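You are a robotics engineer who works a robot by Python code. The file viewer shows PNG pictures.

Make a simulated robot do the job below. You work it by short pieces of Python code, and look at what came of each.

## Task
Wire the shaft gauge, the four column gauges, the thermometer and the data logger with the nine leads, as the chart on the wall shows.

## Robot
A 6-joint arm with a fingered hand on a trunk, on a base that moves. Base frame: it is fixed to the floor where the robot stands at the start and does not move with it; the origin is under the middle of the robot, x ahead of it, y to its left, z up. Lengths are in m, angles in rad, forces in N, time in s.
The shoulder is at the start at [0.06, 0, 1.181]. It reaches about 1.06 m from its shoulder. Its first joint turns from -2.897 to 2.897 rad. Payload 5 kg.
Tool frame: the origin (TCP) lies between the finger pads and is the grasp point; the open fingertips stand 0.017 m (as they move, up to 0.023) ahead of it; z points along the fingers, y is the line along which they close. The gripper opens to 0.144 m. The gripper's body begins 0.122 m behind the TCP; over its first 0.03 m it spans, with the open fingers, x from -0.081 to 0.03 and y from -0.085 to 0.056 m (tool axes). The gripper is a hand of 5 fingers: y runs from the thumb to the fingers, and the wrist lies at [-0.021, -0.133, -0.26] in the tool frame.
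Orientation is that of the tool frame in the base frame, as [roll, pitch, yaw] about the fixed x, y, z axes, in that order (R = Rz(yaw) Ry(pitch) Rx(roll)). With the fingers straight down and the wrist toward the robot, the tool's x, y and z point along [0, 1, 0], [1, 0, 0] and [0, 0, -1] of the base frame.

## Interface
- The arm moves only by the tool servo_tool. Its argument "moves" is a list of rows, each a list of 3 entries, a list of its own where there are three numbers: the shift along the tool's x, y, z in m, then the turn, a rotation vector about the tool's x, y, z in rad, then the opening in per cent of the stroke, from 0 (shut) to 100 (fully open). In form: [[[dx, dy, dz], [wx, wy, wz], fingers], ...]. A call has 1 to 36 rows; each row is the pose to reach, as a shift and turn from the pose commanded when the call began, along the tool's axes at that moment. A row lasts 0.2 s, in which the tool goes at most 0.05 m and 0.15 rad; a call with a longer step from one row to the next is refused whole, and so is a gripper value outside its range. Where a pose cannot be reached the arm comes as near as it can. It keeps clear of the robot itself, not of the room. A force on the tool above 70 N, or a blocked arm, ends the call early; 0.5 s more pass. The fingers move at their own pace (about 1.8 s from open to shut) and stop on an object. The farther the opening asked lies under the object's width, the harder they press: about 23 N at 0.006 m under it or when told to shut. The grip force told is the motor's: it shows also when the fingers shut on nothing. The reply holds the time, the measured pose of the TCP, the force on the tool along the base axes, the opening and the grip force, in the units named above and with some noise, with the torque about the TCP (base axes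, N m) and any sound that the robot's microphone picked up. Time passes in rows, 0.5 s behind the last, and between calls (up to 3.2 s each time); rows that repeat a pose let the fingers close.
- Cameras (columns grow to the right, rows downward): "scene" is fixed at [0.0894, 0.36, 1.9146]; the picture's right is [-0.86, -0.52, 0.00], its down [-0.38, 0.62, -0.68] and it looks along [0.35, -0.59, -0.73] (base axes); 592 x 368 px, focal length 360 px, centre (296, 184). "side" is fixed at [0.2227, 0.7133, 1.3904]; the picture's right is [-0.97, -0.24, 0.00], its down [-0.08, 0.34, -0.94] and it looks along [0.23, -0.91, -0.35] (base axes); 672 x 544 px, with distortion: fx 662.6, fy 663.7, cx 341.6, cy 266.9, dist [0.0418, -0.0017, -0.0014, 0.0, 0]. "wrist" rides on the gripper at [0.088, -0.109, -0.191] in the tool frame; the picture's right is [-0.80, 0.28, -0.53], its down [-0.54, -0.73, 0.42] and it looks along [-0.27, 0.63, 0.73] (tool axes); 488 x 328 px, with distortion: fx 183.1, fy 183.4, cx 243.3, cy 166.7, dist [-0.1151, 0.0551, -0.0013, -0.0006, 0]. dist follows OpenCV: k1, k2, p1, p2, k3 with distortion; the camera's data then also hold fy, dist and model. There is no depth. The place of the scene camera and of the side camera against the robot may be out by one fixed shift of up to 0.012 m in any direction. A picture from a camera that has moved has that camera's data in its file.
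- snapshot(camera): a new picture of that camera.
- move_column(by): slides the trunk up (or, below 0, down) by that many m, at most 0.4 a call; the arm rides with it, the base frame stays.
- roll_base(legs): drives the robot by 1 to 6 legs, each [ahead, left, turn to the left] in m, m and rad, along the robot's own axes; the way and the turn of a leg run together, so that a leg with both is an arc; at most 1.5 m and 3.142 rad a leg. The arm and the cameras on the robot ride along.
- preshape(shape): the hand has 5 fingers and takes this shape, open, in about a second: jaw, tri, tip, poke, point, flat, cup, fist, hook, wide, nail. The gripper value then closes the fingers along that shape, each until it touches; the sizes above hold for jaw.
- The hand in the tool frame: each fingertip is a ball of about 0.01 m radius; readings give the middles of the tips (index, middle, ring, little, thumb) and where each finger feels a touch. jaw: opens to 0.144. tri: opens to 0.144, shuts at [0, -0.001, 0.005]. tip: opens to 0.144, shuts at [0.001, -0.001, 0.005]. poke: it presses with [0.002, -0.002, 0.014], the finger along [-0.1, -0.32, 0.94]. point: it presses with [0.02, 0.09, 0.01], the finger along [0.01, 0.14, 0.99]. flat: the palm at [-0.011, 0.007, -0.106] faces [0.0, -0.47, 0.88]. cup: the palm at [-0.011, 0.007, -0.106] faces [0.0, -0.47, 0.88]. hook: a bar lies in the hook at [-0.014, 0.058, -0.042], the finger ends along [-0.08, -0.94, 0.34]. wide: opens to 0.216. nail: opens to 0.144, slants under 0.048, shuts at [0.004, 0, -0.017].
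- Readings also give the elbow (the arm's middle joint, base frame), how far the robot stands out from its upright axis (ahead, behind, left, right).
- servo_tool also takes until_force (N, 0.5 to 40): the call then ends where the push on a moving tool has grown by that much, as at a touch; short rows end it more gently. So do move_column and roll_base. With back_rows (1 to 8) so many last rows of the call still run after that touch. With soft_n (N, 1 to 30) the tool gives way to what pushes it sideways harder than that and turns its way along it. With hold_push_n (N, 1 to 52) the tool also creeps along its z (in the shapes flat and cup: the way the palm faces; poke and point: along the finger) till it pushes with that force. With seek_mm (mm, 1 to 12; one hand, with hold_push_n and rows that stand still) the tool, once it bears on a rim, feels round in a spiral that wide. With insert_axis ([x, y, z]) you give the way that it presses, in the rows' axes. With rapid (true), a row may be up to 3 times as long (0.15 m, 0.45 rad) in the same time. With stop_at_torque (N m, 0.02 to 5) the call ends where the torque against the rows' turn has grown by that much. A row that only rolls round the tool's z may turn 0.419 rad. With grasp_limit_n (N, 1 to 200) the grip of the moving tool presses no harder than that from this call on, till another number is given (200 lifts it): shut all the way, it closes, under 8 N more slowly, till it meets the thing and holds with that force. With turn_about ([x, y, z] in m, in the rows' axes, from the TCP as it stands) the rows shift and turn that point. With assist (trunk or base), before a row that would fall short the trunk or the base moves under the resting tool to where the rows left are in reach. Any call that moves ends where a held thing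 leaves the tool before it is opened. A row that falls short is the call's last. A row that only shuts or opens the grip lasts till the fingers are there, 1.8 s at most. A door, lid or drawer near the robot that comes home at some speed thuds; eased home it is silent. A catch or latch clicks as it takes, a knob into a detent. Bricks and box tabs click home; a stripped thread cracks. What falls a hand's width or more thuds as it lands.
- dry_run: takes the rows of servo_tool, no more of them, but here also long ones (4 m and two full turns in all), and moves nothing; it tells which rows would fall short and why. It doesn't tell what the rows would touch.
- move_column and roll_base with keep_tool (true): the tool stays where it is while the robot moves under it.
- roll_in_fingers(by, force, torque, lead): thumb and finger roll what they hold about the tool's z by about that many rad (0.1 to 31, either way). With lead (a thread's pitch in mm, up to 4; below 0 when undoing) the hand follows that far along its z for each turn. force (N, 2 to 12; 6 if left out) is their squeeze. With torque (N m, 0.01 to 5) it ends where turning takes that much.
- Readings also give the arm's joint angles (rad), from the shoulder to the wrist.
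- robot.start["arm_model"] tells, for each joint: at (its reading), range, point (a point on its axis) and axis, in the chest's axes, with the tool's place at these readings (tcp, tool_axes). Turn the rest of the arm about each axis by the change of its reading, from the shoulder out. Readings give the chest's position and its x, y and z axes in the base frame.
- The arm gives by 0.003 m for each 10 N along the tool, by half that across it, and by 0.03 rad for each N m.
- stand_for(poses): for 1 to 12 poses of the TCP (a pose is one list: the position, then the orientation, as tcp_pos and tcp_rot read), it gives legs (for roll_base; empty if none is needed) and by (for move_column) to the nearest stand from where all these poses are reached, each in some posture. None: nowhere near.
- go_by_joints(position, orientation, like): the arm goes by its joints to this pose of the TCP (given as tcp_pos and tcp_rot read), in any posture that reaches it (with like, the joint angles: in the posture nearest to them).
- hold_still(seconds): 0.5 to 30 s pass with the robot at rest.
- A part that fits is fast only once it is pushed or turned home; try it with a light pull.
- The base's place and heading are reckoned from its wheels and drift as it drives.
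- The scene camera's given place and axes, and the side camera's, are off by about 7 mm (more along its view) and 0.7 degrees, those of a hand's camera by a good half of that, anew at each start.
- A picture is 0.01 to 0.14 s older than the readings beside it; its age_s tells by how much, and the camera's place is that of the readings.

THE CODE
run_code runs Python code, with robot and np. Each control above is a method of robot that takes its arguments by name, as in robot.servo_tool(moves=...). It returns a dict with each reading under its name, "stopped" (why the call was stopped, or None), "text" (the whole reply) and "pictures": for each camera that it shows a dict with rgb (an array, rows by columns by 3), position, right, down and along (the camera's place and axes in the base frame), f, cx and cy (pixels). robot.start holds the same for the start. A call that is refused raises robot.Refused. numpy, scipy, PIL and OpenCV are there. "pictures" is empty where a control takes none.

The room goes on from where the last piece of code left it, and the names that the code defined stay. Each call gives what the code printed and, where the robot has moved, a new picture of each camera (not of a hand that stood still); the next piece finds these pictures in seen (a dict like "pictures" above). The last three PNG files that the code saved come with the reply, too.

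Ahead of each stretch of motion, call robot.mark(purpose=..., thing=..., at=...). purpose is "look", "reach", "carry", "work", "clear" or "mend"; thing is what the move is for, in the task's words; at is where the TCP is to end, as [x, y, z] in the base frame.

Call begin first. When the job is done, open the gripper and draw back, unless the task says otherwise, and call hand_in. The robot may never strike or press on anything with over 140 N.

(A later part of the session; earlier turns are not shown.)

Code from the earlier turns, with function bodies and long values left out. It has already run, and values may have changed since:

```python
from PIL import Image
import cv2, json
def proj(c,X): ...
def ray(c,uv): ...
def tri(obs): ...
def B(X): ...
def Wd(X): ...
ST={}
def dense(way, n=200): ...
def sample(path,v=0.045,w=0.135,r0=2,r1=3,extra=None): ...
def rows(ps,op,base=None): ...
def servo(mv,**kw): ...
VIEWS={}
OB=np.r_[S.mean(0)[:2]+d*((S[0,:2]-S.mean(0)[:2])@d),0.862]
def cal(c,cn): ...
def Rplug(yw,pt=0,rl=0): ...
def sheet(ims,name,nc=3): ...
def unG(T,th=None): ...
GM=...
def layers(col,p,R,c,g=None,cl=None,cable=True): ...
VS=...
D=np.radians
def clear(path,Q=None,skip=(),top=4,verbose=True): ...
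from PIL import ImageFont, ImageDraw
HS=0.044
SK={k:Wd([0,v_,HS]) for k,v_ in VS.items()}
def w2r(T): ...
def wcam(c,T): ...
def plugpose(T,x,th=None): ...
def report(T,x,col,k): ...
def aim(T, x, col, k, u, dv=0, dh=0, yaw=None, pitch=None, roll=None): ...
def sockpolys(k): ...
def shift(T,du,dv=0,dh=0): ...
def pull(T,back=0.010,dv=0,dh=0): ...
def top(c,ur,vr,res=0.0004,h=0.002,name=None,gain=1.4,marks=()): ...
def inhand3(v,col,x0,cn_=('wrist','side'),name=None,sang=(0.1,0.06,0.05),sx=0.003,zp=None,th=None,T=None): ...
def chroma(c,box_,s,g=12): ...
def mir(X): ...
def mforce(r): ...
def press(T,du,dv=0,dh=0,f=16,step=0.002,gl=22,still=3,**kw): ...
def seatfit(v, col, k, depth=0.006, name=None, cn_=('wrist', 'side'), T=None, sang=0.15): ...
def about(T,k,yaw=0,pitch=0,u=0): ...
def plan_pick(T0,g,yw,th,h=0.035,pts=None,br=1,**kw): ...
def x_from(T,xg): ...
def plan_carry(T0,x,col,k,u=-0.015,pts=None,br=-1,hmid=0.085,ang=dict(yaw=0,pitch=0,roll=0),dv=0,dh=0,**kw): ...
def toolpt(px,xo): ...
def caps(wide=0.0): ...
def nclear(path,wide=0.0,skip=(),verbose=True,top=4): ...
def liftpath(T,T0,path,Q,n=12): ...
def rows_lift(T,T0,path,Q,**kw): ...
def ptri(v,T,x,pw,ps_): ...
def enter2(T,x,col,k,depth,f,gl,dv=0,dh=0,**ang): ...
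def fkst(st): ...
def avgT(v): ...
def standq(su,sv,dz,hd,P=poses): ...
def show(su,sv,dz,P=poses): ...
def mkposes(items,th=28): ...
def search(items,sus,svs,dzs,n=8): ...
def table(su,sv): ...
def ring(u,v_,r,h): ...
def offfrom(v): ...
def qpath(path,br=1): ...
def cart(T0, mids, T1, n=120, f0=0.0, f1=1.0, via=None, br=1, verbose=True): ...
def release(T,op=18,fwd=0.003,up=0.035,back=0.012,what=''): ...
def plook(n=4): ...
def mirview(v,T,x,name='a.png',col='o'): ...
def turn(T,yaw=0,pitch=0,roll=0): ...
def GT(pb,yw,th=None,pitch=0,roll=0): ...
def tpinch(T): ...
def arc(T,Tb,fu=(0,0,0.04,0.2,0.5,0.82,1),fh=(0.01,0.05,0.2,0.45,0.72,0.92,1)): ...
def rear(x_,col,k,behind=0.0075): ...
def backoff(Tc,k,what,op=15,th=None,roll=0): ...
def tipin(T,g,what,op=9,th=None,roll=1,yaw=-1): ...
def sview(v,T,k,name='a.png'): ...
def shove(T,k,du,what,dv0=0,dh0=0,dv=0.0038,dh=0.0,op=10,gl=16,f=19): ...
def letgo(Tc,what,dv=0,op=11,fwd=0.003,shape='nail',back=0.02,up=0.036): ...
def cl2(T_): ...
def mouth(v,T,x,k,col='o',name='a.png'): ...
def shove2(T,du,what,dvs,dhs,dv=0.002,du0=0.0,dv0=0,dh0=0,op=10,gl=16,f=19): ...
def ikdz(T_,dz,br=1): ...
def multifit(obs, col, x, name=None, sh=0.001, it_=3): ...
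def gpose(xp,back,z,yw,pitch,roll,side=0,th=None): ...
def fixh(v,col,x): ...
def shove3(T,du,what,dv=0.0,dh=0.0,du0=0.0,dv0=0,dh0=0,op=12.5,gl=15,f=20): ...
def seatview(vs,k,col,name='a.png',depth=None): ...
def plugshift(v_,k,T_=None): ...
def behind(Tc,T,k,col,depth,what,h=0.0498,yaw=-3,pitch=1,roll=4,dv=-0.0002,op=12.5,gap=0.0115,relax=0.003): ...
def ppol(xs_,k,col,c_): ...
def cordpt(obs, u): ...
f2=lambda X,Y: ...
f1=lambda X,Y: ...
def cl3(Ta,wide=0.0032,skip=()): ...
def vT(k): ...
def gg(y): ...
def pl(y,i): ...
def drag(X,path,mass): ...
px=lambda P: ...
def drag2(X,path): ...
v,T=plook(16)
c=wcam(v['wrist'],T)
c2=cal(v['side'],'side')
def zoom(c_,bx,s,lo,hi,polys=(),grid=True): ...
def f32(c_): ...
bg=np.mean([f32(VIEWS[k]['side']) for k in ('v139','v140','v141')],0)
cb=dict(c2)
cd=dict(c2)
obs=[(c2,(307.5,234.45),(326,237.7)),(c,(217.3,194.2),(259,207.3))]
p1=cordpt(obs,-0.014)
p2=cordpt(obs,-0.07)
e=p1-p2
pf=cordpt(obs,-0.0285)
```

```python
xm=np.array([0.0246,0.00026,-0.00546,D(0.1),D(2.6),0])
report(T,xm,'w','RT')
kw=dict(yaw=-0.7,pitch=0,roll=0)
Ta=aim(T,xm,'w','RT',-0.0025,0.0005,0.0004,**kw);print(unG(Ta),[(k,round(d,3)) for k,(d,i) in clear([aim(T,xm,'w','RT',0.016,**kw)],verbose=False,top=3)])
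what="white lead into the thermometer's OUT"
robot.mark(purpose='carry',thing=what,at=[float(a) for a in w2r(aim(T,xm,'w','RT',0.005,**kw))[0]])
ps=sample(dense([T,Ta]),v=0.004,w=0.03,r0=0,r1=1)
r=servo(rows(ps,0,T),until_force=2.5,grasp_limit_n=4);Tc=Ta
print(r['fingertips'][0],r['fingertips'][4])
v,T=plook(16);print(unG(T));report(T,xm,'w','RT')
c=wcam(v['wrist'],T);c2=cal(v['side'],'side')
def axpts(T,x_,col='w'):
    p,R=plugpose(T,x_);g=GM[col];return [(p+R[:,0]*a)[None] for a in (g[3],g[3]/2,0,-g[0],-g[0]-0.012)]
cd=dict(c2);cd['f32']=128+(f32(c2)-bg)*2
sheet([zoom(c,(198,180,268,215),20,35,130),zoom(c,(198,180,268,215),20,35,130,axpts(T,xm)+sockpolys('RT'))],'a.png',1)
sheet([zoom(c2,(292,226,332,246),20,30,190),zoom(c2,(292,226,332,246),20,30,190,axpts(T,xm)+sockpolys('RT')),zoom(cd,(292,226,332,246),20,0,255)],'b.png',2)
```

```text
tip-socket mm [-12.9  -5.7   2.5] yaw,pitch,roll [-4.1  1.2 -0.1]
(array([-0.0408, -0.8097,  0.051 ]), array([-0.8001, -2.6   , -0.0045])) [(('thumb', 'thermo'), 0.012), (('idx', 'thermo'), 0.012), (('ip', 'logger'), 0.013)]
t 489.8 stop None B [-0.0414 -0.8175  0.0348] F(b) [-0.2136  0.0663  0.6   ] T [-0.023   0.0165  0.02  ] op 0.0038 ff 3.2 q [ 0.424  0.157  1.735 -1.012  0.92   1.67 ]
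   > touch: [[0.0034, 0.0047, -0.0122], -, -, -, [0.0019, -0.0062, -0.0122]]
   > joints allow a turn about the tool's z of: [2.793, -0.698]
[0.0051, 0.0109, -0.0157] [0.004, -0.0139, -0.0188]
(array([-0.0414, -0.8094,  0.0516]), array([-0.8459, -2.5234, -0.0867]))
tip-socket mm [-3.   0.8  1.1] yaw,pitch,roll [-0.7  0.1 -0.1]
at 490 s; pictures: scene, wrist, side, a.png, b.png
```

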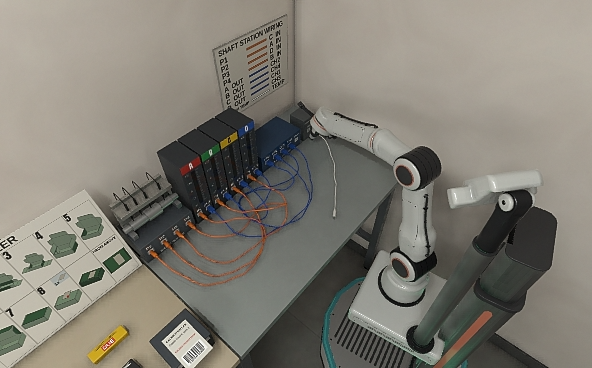

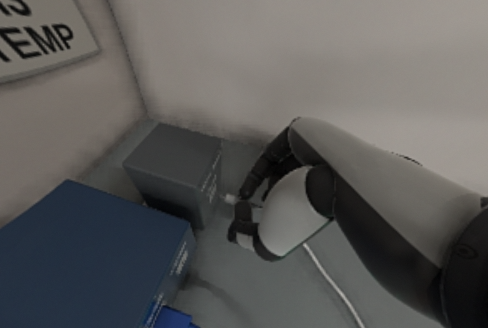

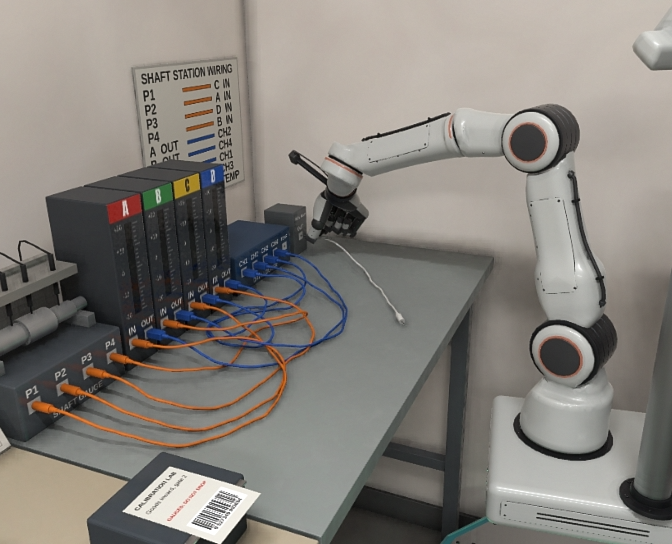

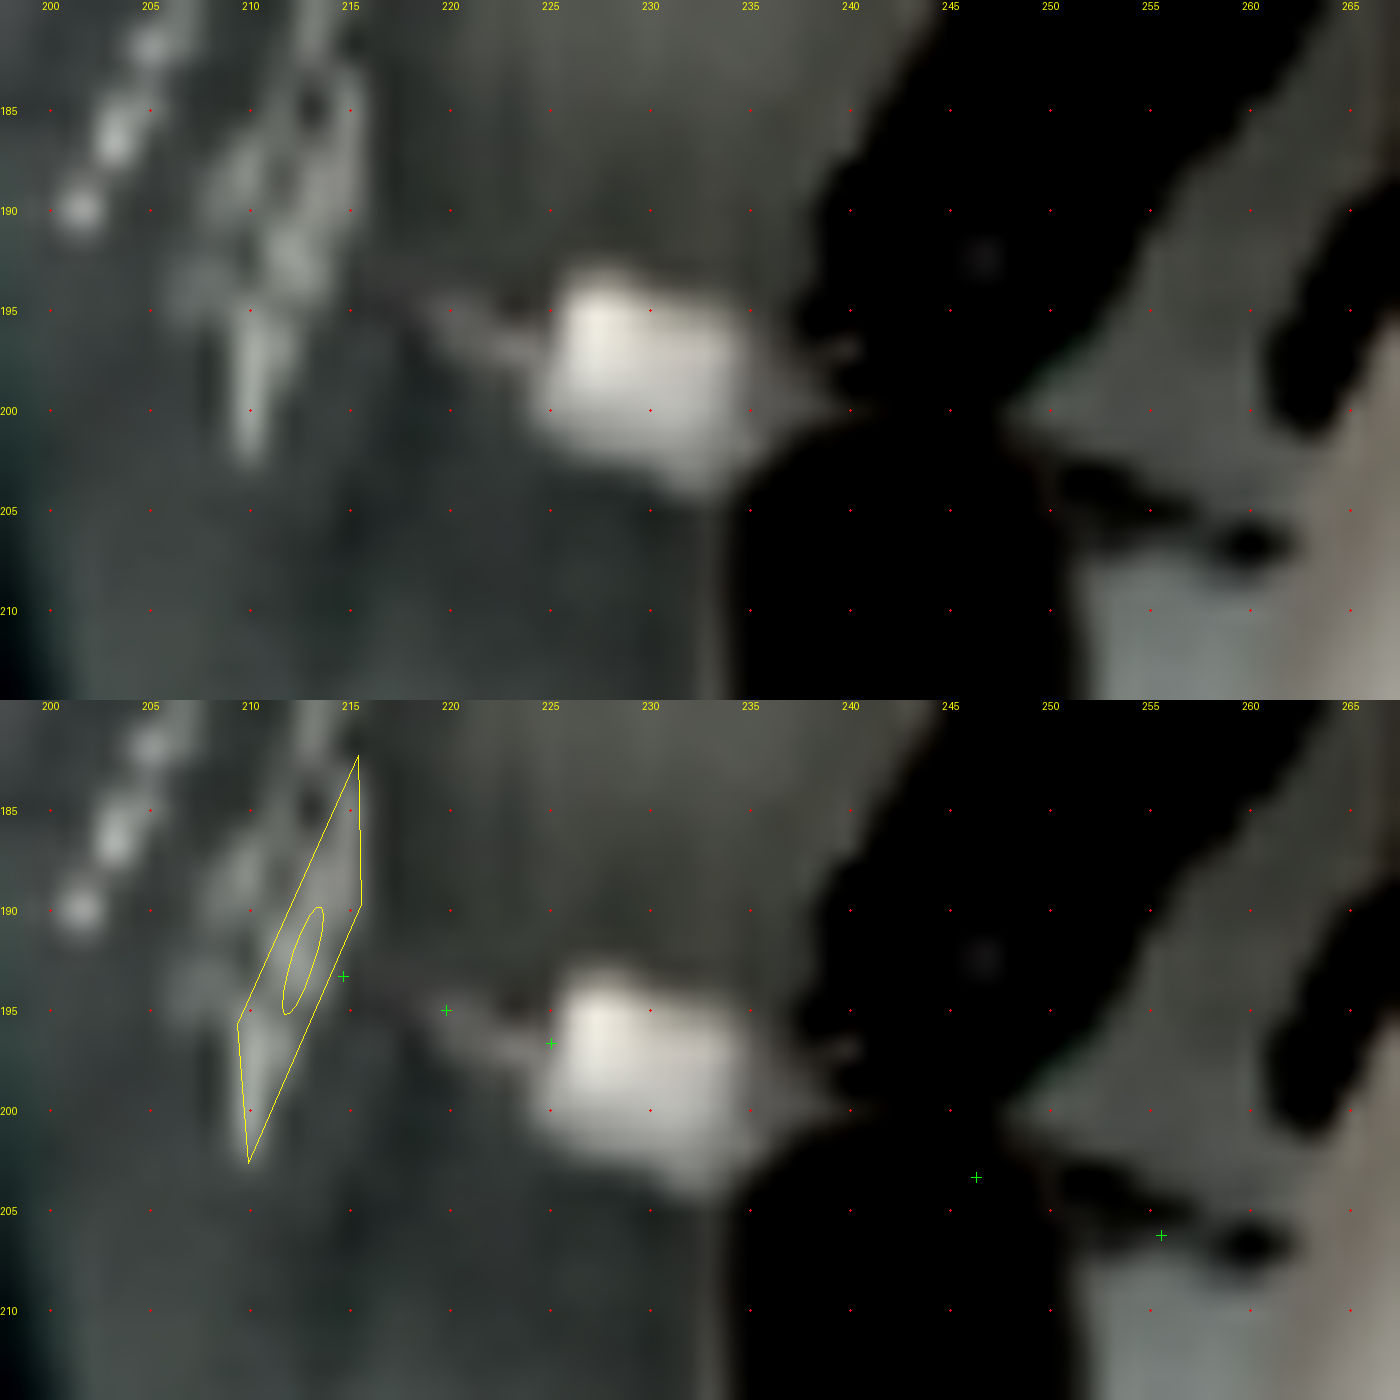

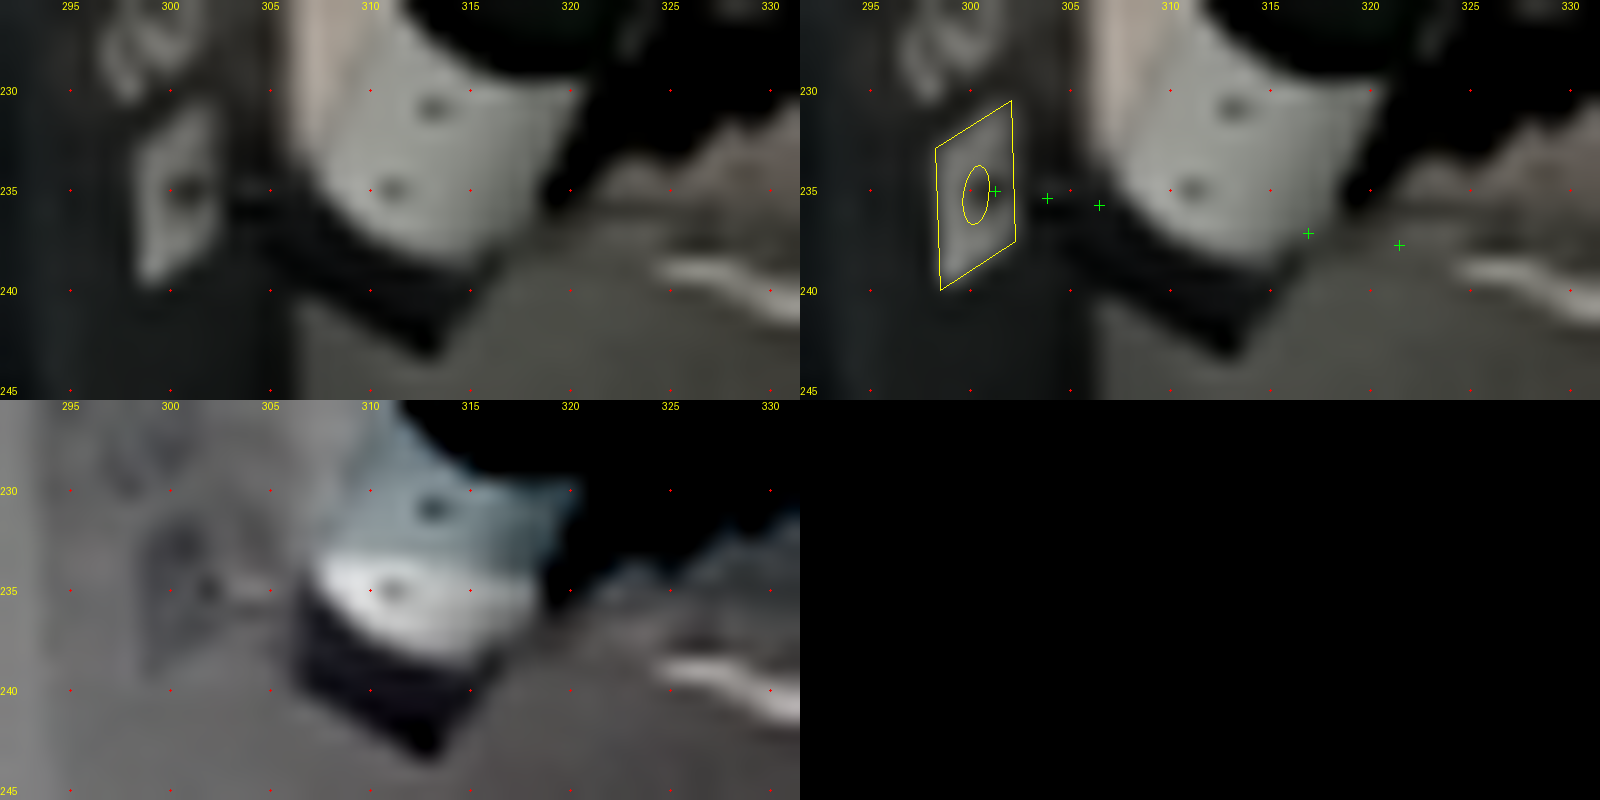

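```python
ps=[shift(T,0.0008,-0.0006,-0.0006)]+[shift(T,du,-0.0007,-0.0007) for du in (0.002,0.0035,0.005,0.0065,0.0078)]
ps+=[ps[-1]]*2
r=servo(rows(ps,0,T),until_force=3.5,grasp_limit_n=5);Tc=ps[-1]
print(r['fingertips'][0],r['fingertips'][4],mforce(r))
v,T=plook(12);print(unG(T));report(T,xm,'w','RT')
c=wcam(v['wrist'],T);c2=cal(v['side'],'side')
sheet([zoom(c,(198,180,268,215),20,30,120),zoom(c,(198,180,268,215),20,30,120,axpts(T,xm)+sockpolys('RT'))],'a.png',1)
sheet([zoom(c2,(292,226,332,246),20,30,190),zoom(c2,(292,226,332,246),20,30,190,axpts(T,xm)+sockpolys('RT'))],'b.png',2)
```

```text
t 491.6 stop None B [-0.0344 -0.8182  0.0334] F(b) [-0.7393  0.1827 -0.3   ] T [ 0.0246 -0.0264 -0.01  ] op 0.0038 ff 3.0 q [ 0.422  0.178  1.71  -1.012  0.923  1.669]
   > mean force: [-1.4, 0.15, -0.11]
   > touch: [[0.0023, 0.0036, -0.0113], -, -, -, [0.0021, -0.0053, -0.0109]]
   > joints allow a turn about the tool's z of: [2.793, -0.698]
[0.0051, 0.0109, -0.0157] [0.0023, -0.0131, -0.018] [-1.4058 -0.0786 -0.11  ]
(array([-0.0342, -0.8102,  0.0502]), array([-0.8001, -2.372 , -0.0609]))
tip-socket mm [ 4.1 -0.  -0.2] yaw,pitch,roll [-0.7  0.2 -0.1]
at 492 s; pictures: scene, wrist, side, a.png, b.png
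```

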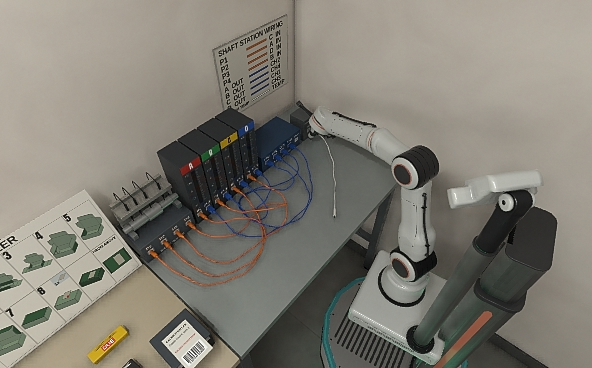

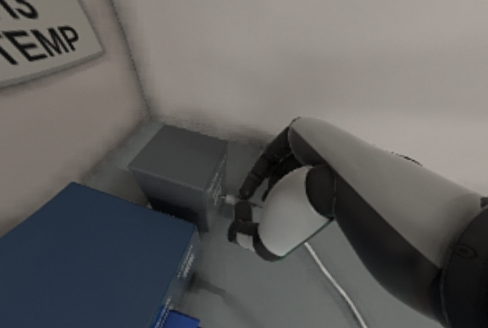

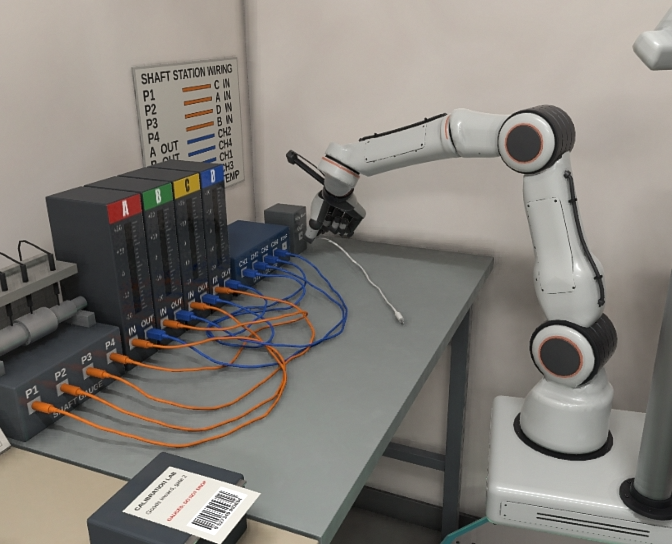

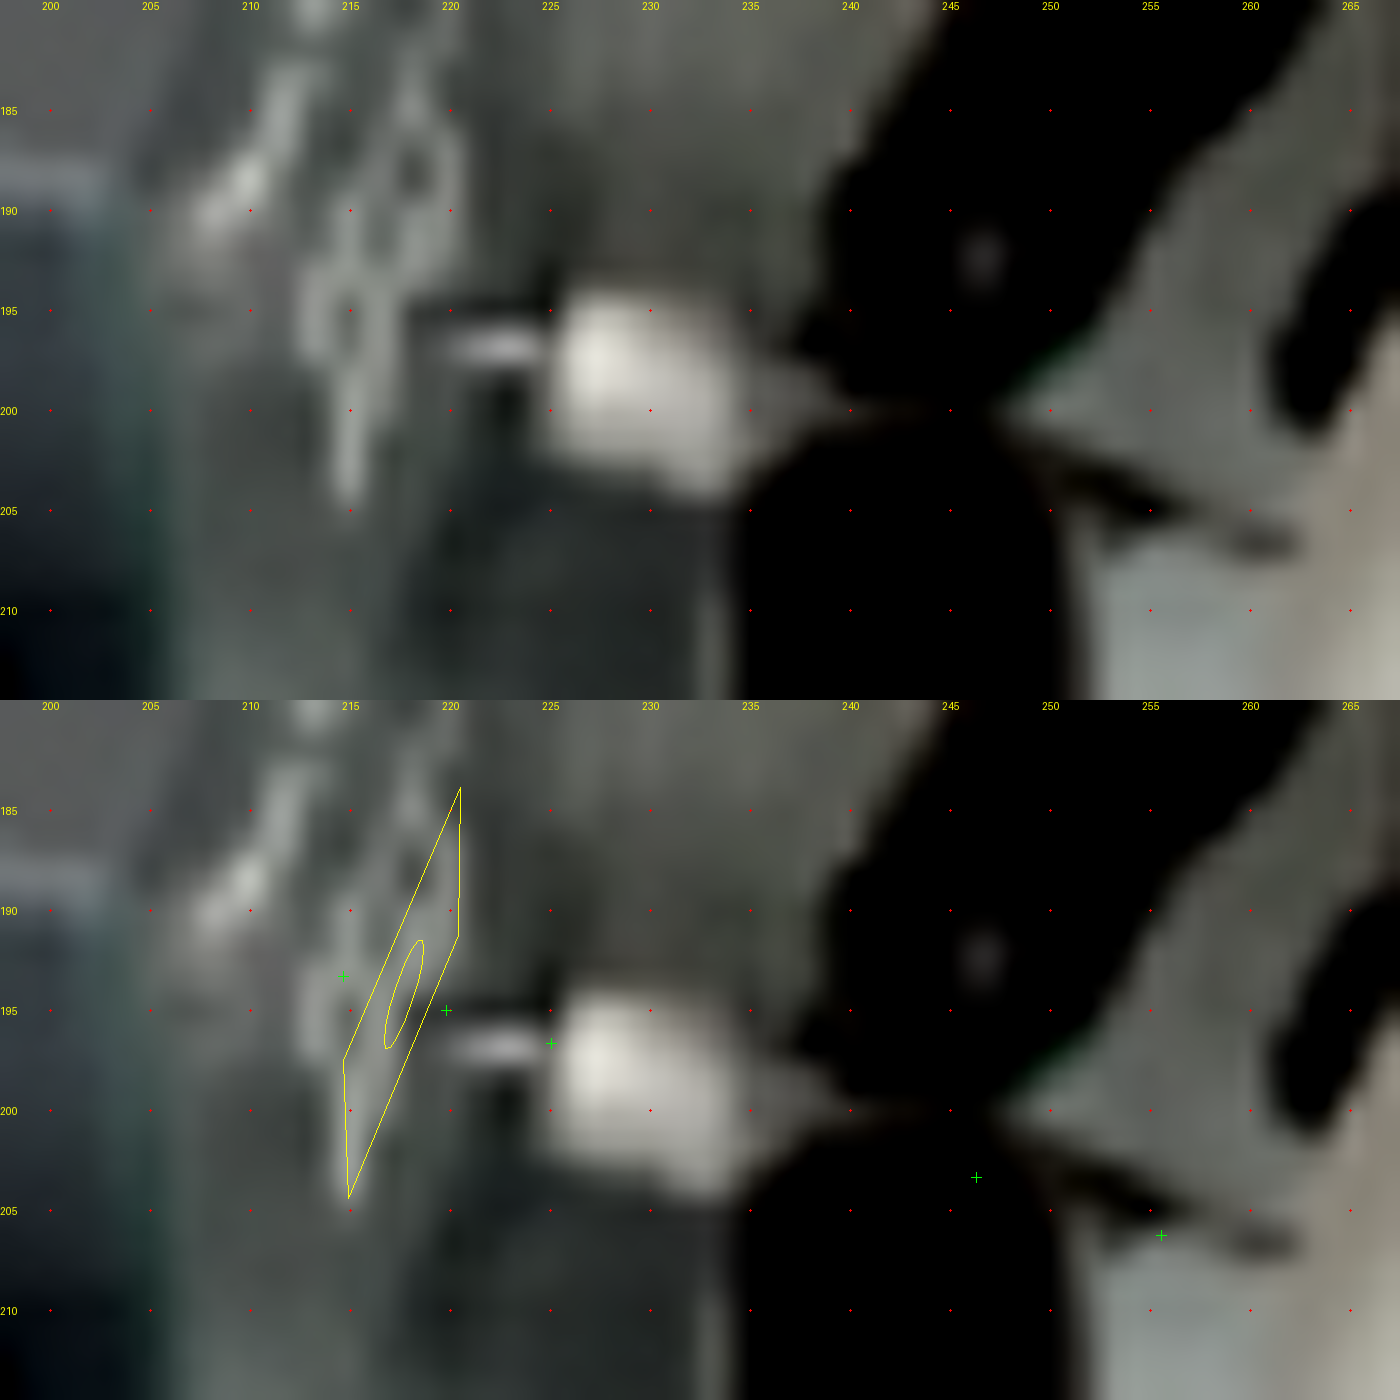

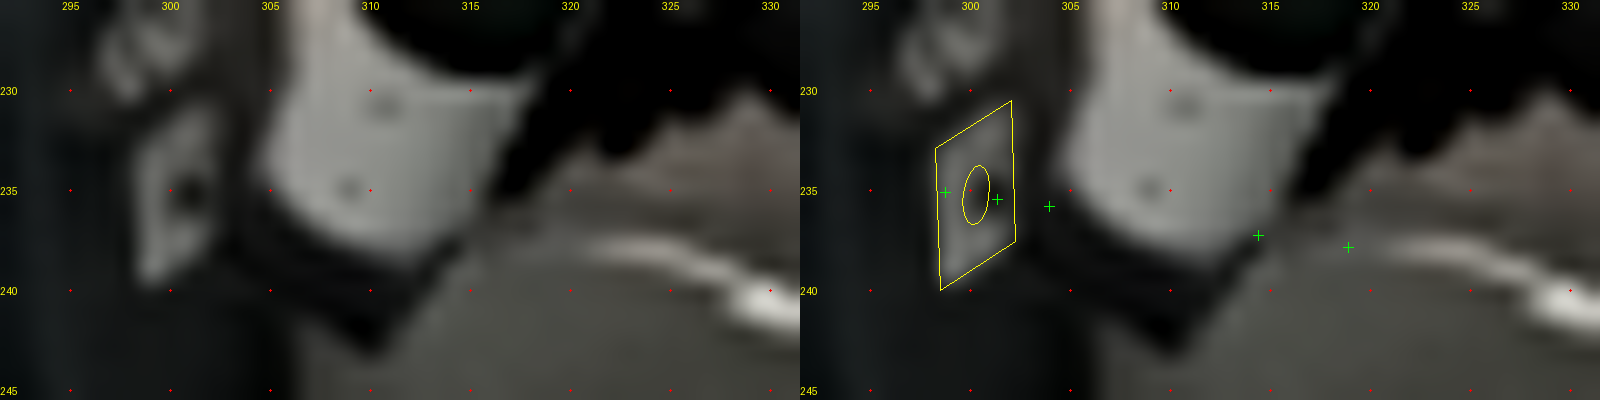

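```python
ps=[shift(T,du,dv,dh) for du,dv,dh in ((0.0012,0.0003,0.0003),(0.003,0.0006,0.0008),(0.0055,0.0007,0.0011),(0.008,0.0007,0.0012),(0.0105,0.0007,0.0012),(0.0128,0.0007,0.0012),(0.0148,0.0007,0.0012))]
ps+=[ps[-1]]*2
robot.mark(purpose='work',thing=what,at=[float(a) for a in w2r(shift(T,0.011,0.0007,0.0012))[0]])
r=servo(rows(ps,0,T),until_force=15,grasp_limit_n=18);Tc=ps[-1]
print(r['fingertips'][0],r['fingertips'][4],mforce(r))
v,T=plook(12);print(unG(T));report(T,xm,'w','RT')
c=wcam(v['wrist'],T);c2=cal(v['side'],'side')
sheet([zoom(c,(198,180,268,215),20,30,120),zoom(c,(198,180,268,215),20,30,120,axpts(T,xm)+sockpolys('RT'))],'a.png',1)
cd=dict(c2);cd['f32']=128+(f32(c2)-bg)*2
sheet([zoom(c2,(255,195,345,265),9,20,200,sockpolys('RT'),grid=False),zoom(cd,(255,195,345,265),9,0,255,grid=False)],'b.png',2)
```

```text
t 493.7 stop None B [-0.0236 -0.8183  0.0336] F(b) [-10.9975   0.3237  -1.2   ] T [-0.0052 -0.0921  0.03  ] op 0.0019 ff 17.6 q [ 0.415  0.211  1.669 -1.012  0.939  1.663]
   > mean force: [-11.06, 2.64, -0.88]
   > touch: [[0.0019, 0.0035, -0.0087], -, -, -, [0.0028, -0.0064, -0.0092]]
   > joints allow a turn about the tool's z of: [1.745, -0.698]
[0.0057, 0.0117, -0.0146] [0.0006, -0.0127, -0.0178] [-11.3415   0.8145  -0.88  ]
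(array([-0.0229, -0.811 ,  0.051 ]), array([-0.9746, -2.3793, -0.0676]))
tip-socket mm [15.5 -0.9  0.6] yaw,pitch,roll [-0.9  0.2 -0.1]
at 494 s; pictures: scene, wrist, side, a.png, b.png
```

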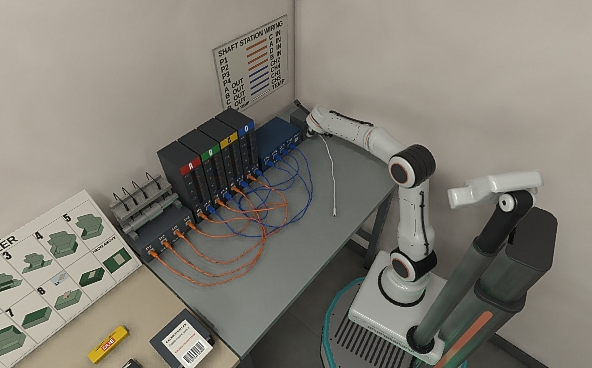

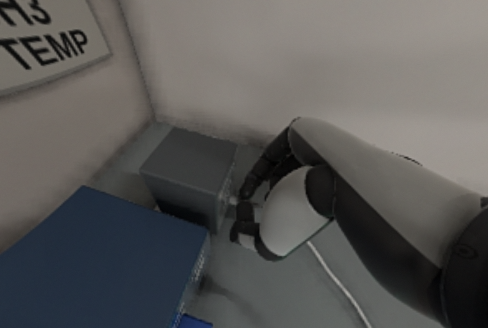

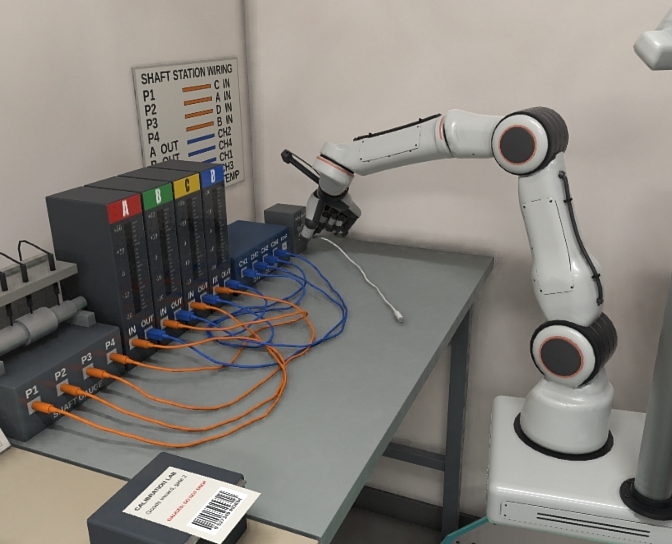

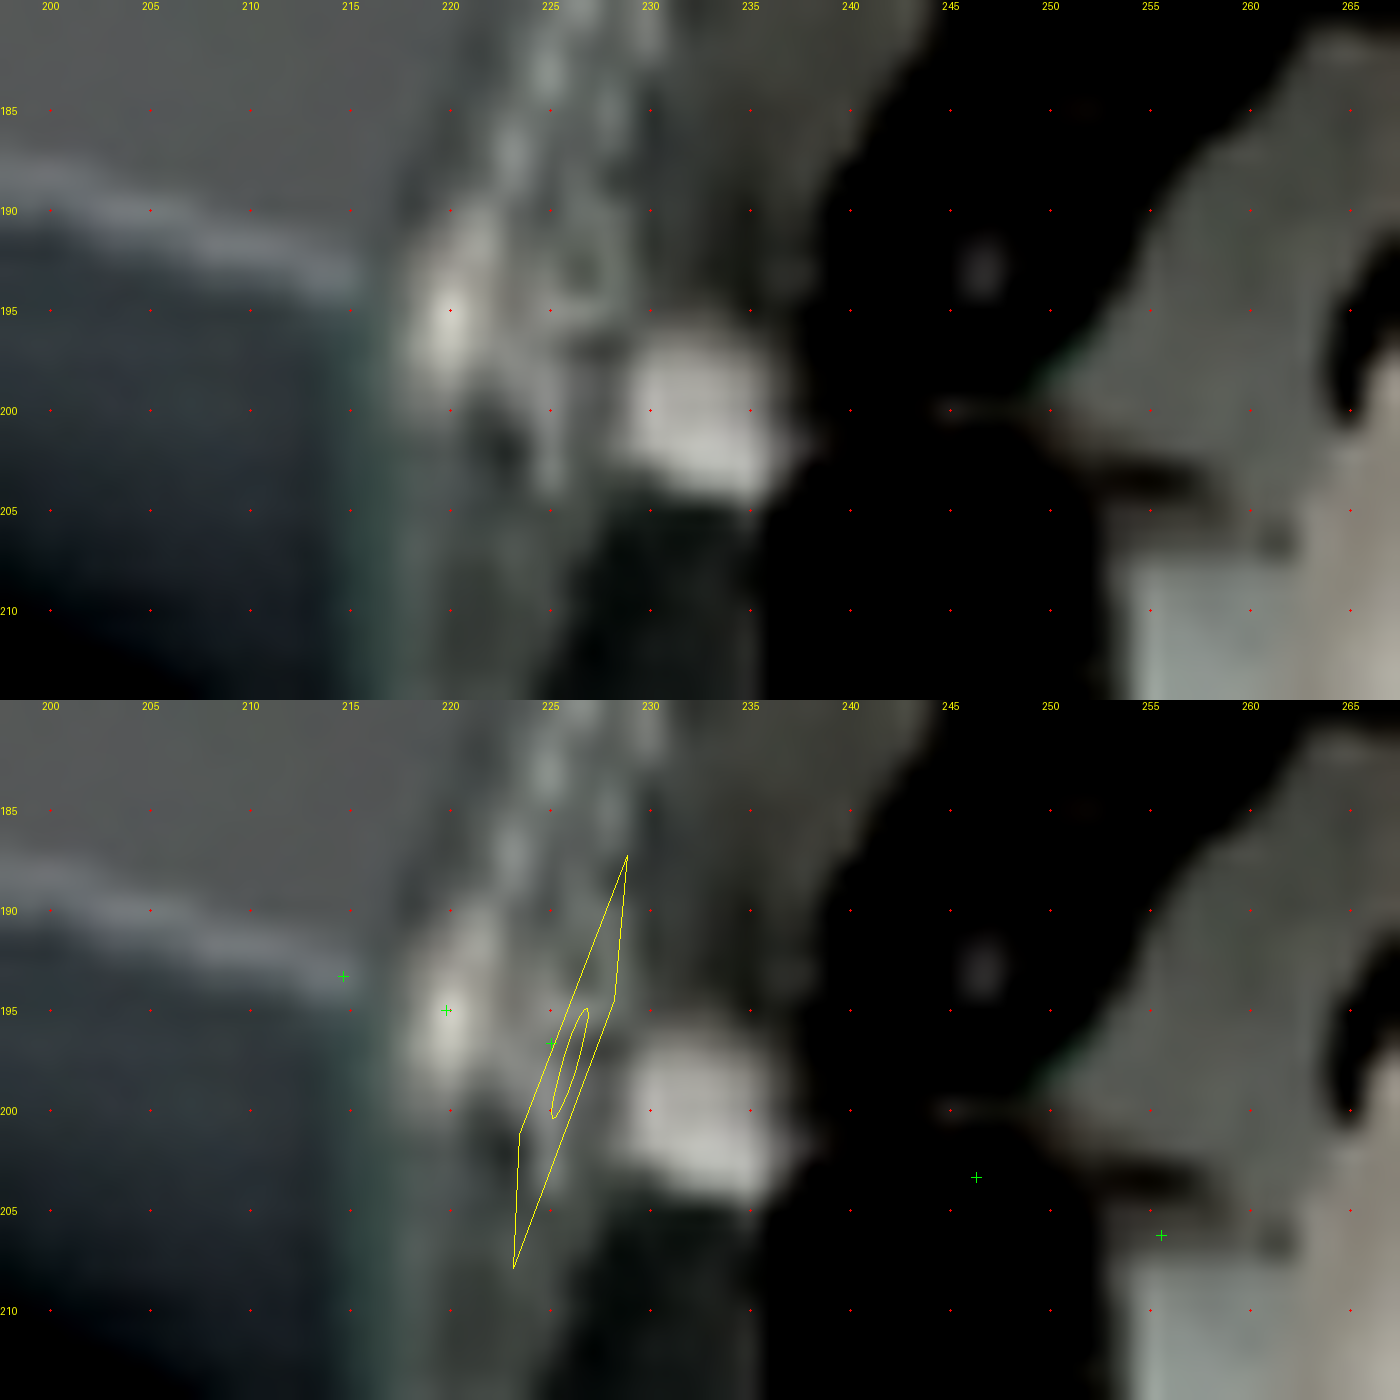

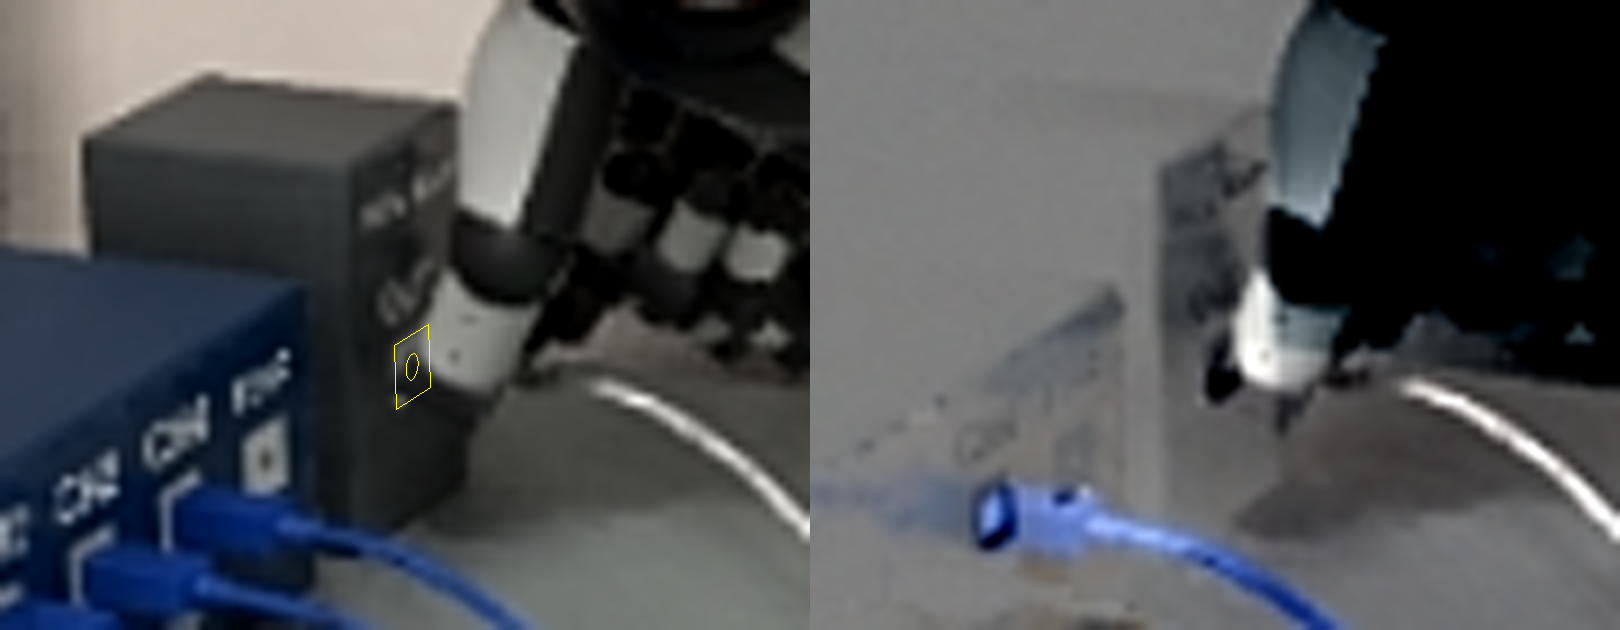

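```python
ps=[shift(Tc,du,dv,dh) for du,dv,dh in ((0.0003,0.0004,-0.0002),(0.0018,0.0008,-0.0004),(0.0033,0.0008,-0.0004),(0.0046,0.0008,-0.0004))]
ps+=[ps[-1]]*2
r=servo(rows(ps,0,Tc),until_force=9,grasp_limit_n=25);Tc=ps[-1]
print(r['fingertips'][0],r['fingertips'][4],mforce(r))
v,T=plook(12);print(unG(T),unG(Tc))
c=wcam(v['wrist'],T);c2=cal(v['side'],'side')
R0=Rplug(0,0,0);full=[X for X,_ in layers('w',SK['RT'],R0,c,cable=False) if len(X)>4]
sheet([zoom(c,(203,180,273,215),20,30,120),zoom(c,(203,180,273,215),20,30,120,full+sockpolys('RT'))],'a.png',1)
```

```text
t 495.3 stop None B [-0.0171 -0.8185  0.0338] F(b) [-7.4465  0.2983 -0.5   ] T [ 0.0015 -0.0707  0.    ] op 0.0013 ff 22.6 q [ 0.41   0.225  1.651 -1.014  0.946  1.662]
   > mean force: [-10.57, 1.78, -1.29]
   > touch: [[0.0051, 0.0047, -0.0083], -, -, -, [0.0023, -0.0053, -0.0094]]
   > joints allow a turn about the tool's z of: [1.745, -0.698]
   > heard: snap
[0.0074, 0.0107, -0.0142] [0.003, -0.0132, -0.0181] [-10.7187   0.0452  -1.29  ]
(array([-0.0164, -0.8106,  0.0514]), array([-1.0034, -2.4461, -0.0573])) (array([-0.0148, -0.8087,  0.051 ]), array([-0.8001, -2.372 , -0.0609]))
at 495 s; pictures: scene, wrist, side, a.png
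```

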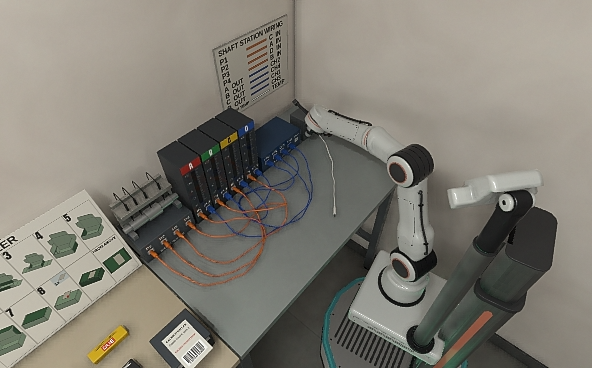

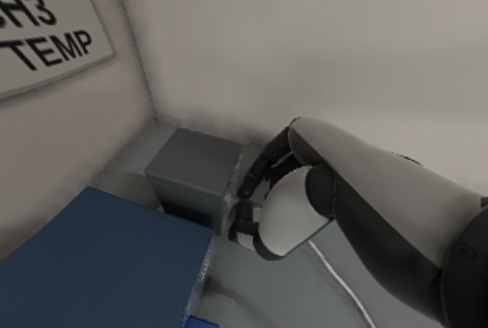

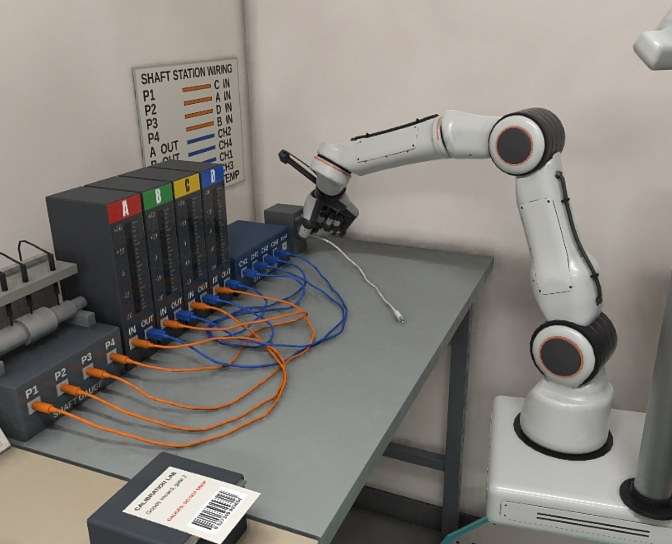

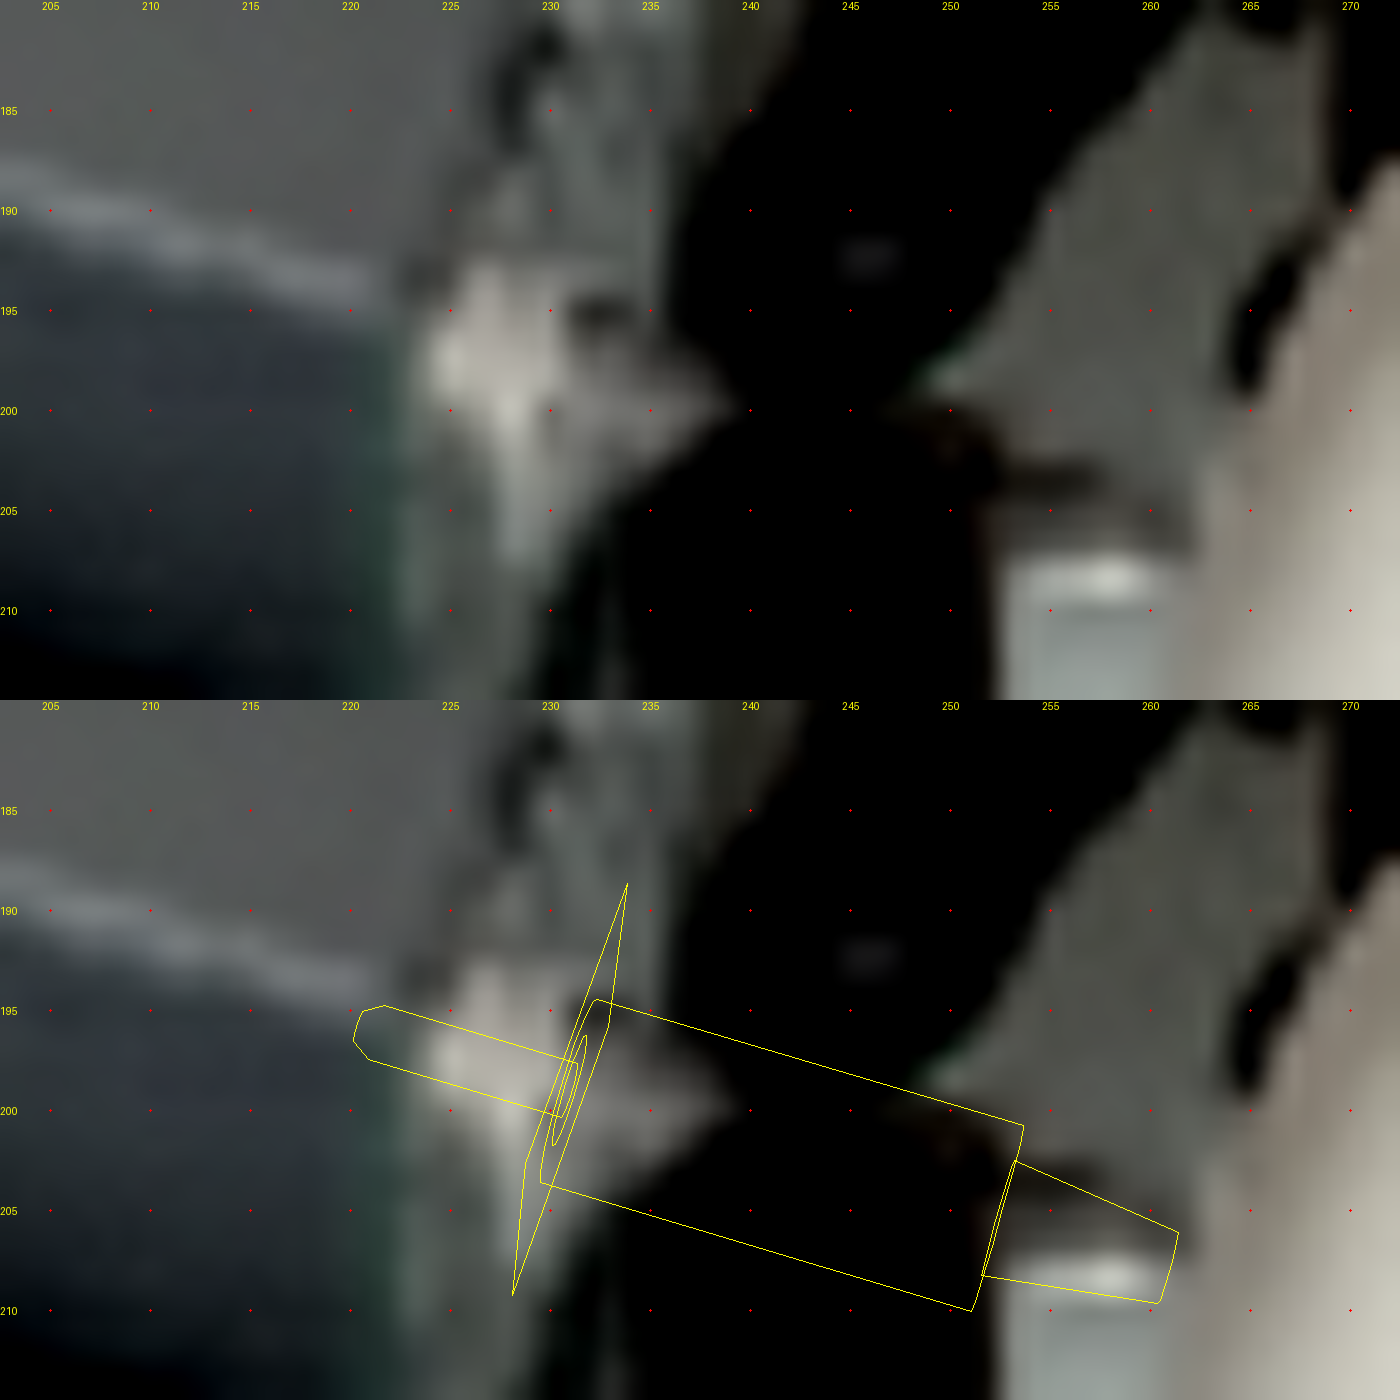

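```python
robot.mark(purpose='work',thing="light pull on the plug in the thermometer",at=[float(a) for a in w2r(shift(T,-0.003))[0]])
f=pull(Tc,0.0062,-0.0003,0);Tc=shift(Tc,-0.0062,-0.0003,0)
print(f,mforce(ST),ST['fingertips'][0],ST['fingertips'][4])
v,T=plook(12);print(unG(T),unG(Tc))
c=wcam(v['wrist'],T);c2=cal(v['side'],'side')
sheet([zoom(c,(203,180,273,215),14,30,120),zoom(c,(203,180,273,215),14,30,120,full+sockpolys('RT'))],'a.png',1)
top(cal(v['scene'],'scene'),(-0.47,0.02),(-0.3,-0.95),res=0.0006,name='b.png')
def ontable(c_,uv,h=0.005):
    d=ray(c_,np.array(uv,float));X=c_['position']+d*((OB[2]+h-c_['position'][2])/d[2]);return B(X)
print(ontable(c2,(401,319)),ontable(c2,(394,310)),ontable(c2,(380,293)))
zoom(c2,(375,290,420,335),16,60,220).save('c.png')
```

```text
t 496.9 stop None B [-0.0195 -0.8159  0.034 ] F(b) [ 1.2651 -0.2991  0.    ] T [-0.0097  0.0592  0.01  ] op 0.0008 ff 23.1 q [ 0.414  0.211  1.667 -1.012  0.939  1.662]
   > mean force: [-0.14, -1.96, -0.76]
   > touch: [[0.0033, 0.0038, -0.007], -, -, -, [0.0042, -0.006, -0.0059]]
   > joints allow a turn about the tool's z of: [1.92, -0.698]
1.2651201157366327 [ 0.1792 -1.9568 -0.76  ] [0.0053, 0.0108, -0.0157] [0.0057, -0.014, -0.0166]
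(array([-0.0198, -0.8085,  0.0509]), array([-0.6934, -2.4255, -0.0301])) (array([-0.021, -0.809,  0.051]), array([-0.8001, -2.372 , -0.0609]))
[-0.3496 -0.5273  0.005 ] [-0.3242 -0.5614  0.005 ] [-0.2702 -0.6312  0.005 ]
at 497 s; pictures: scene, wrist, side, a.png, b.png, c.png
```

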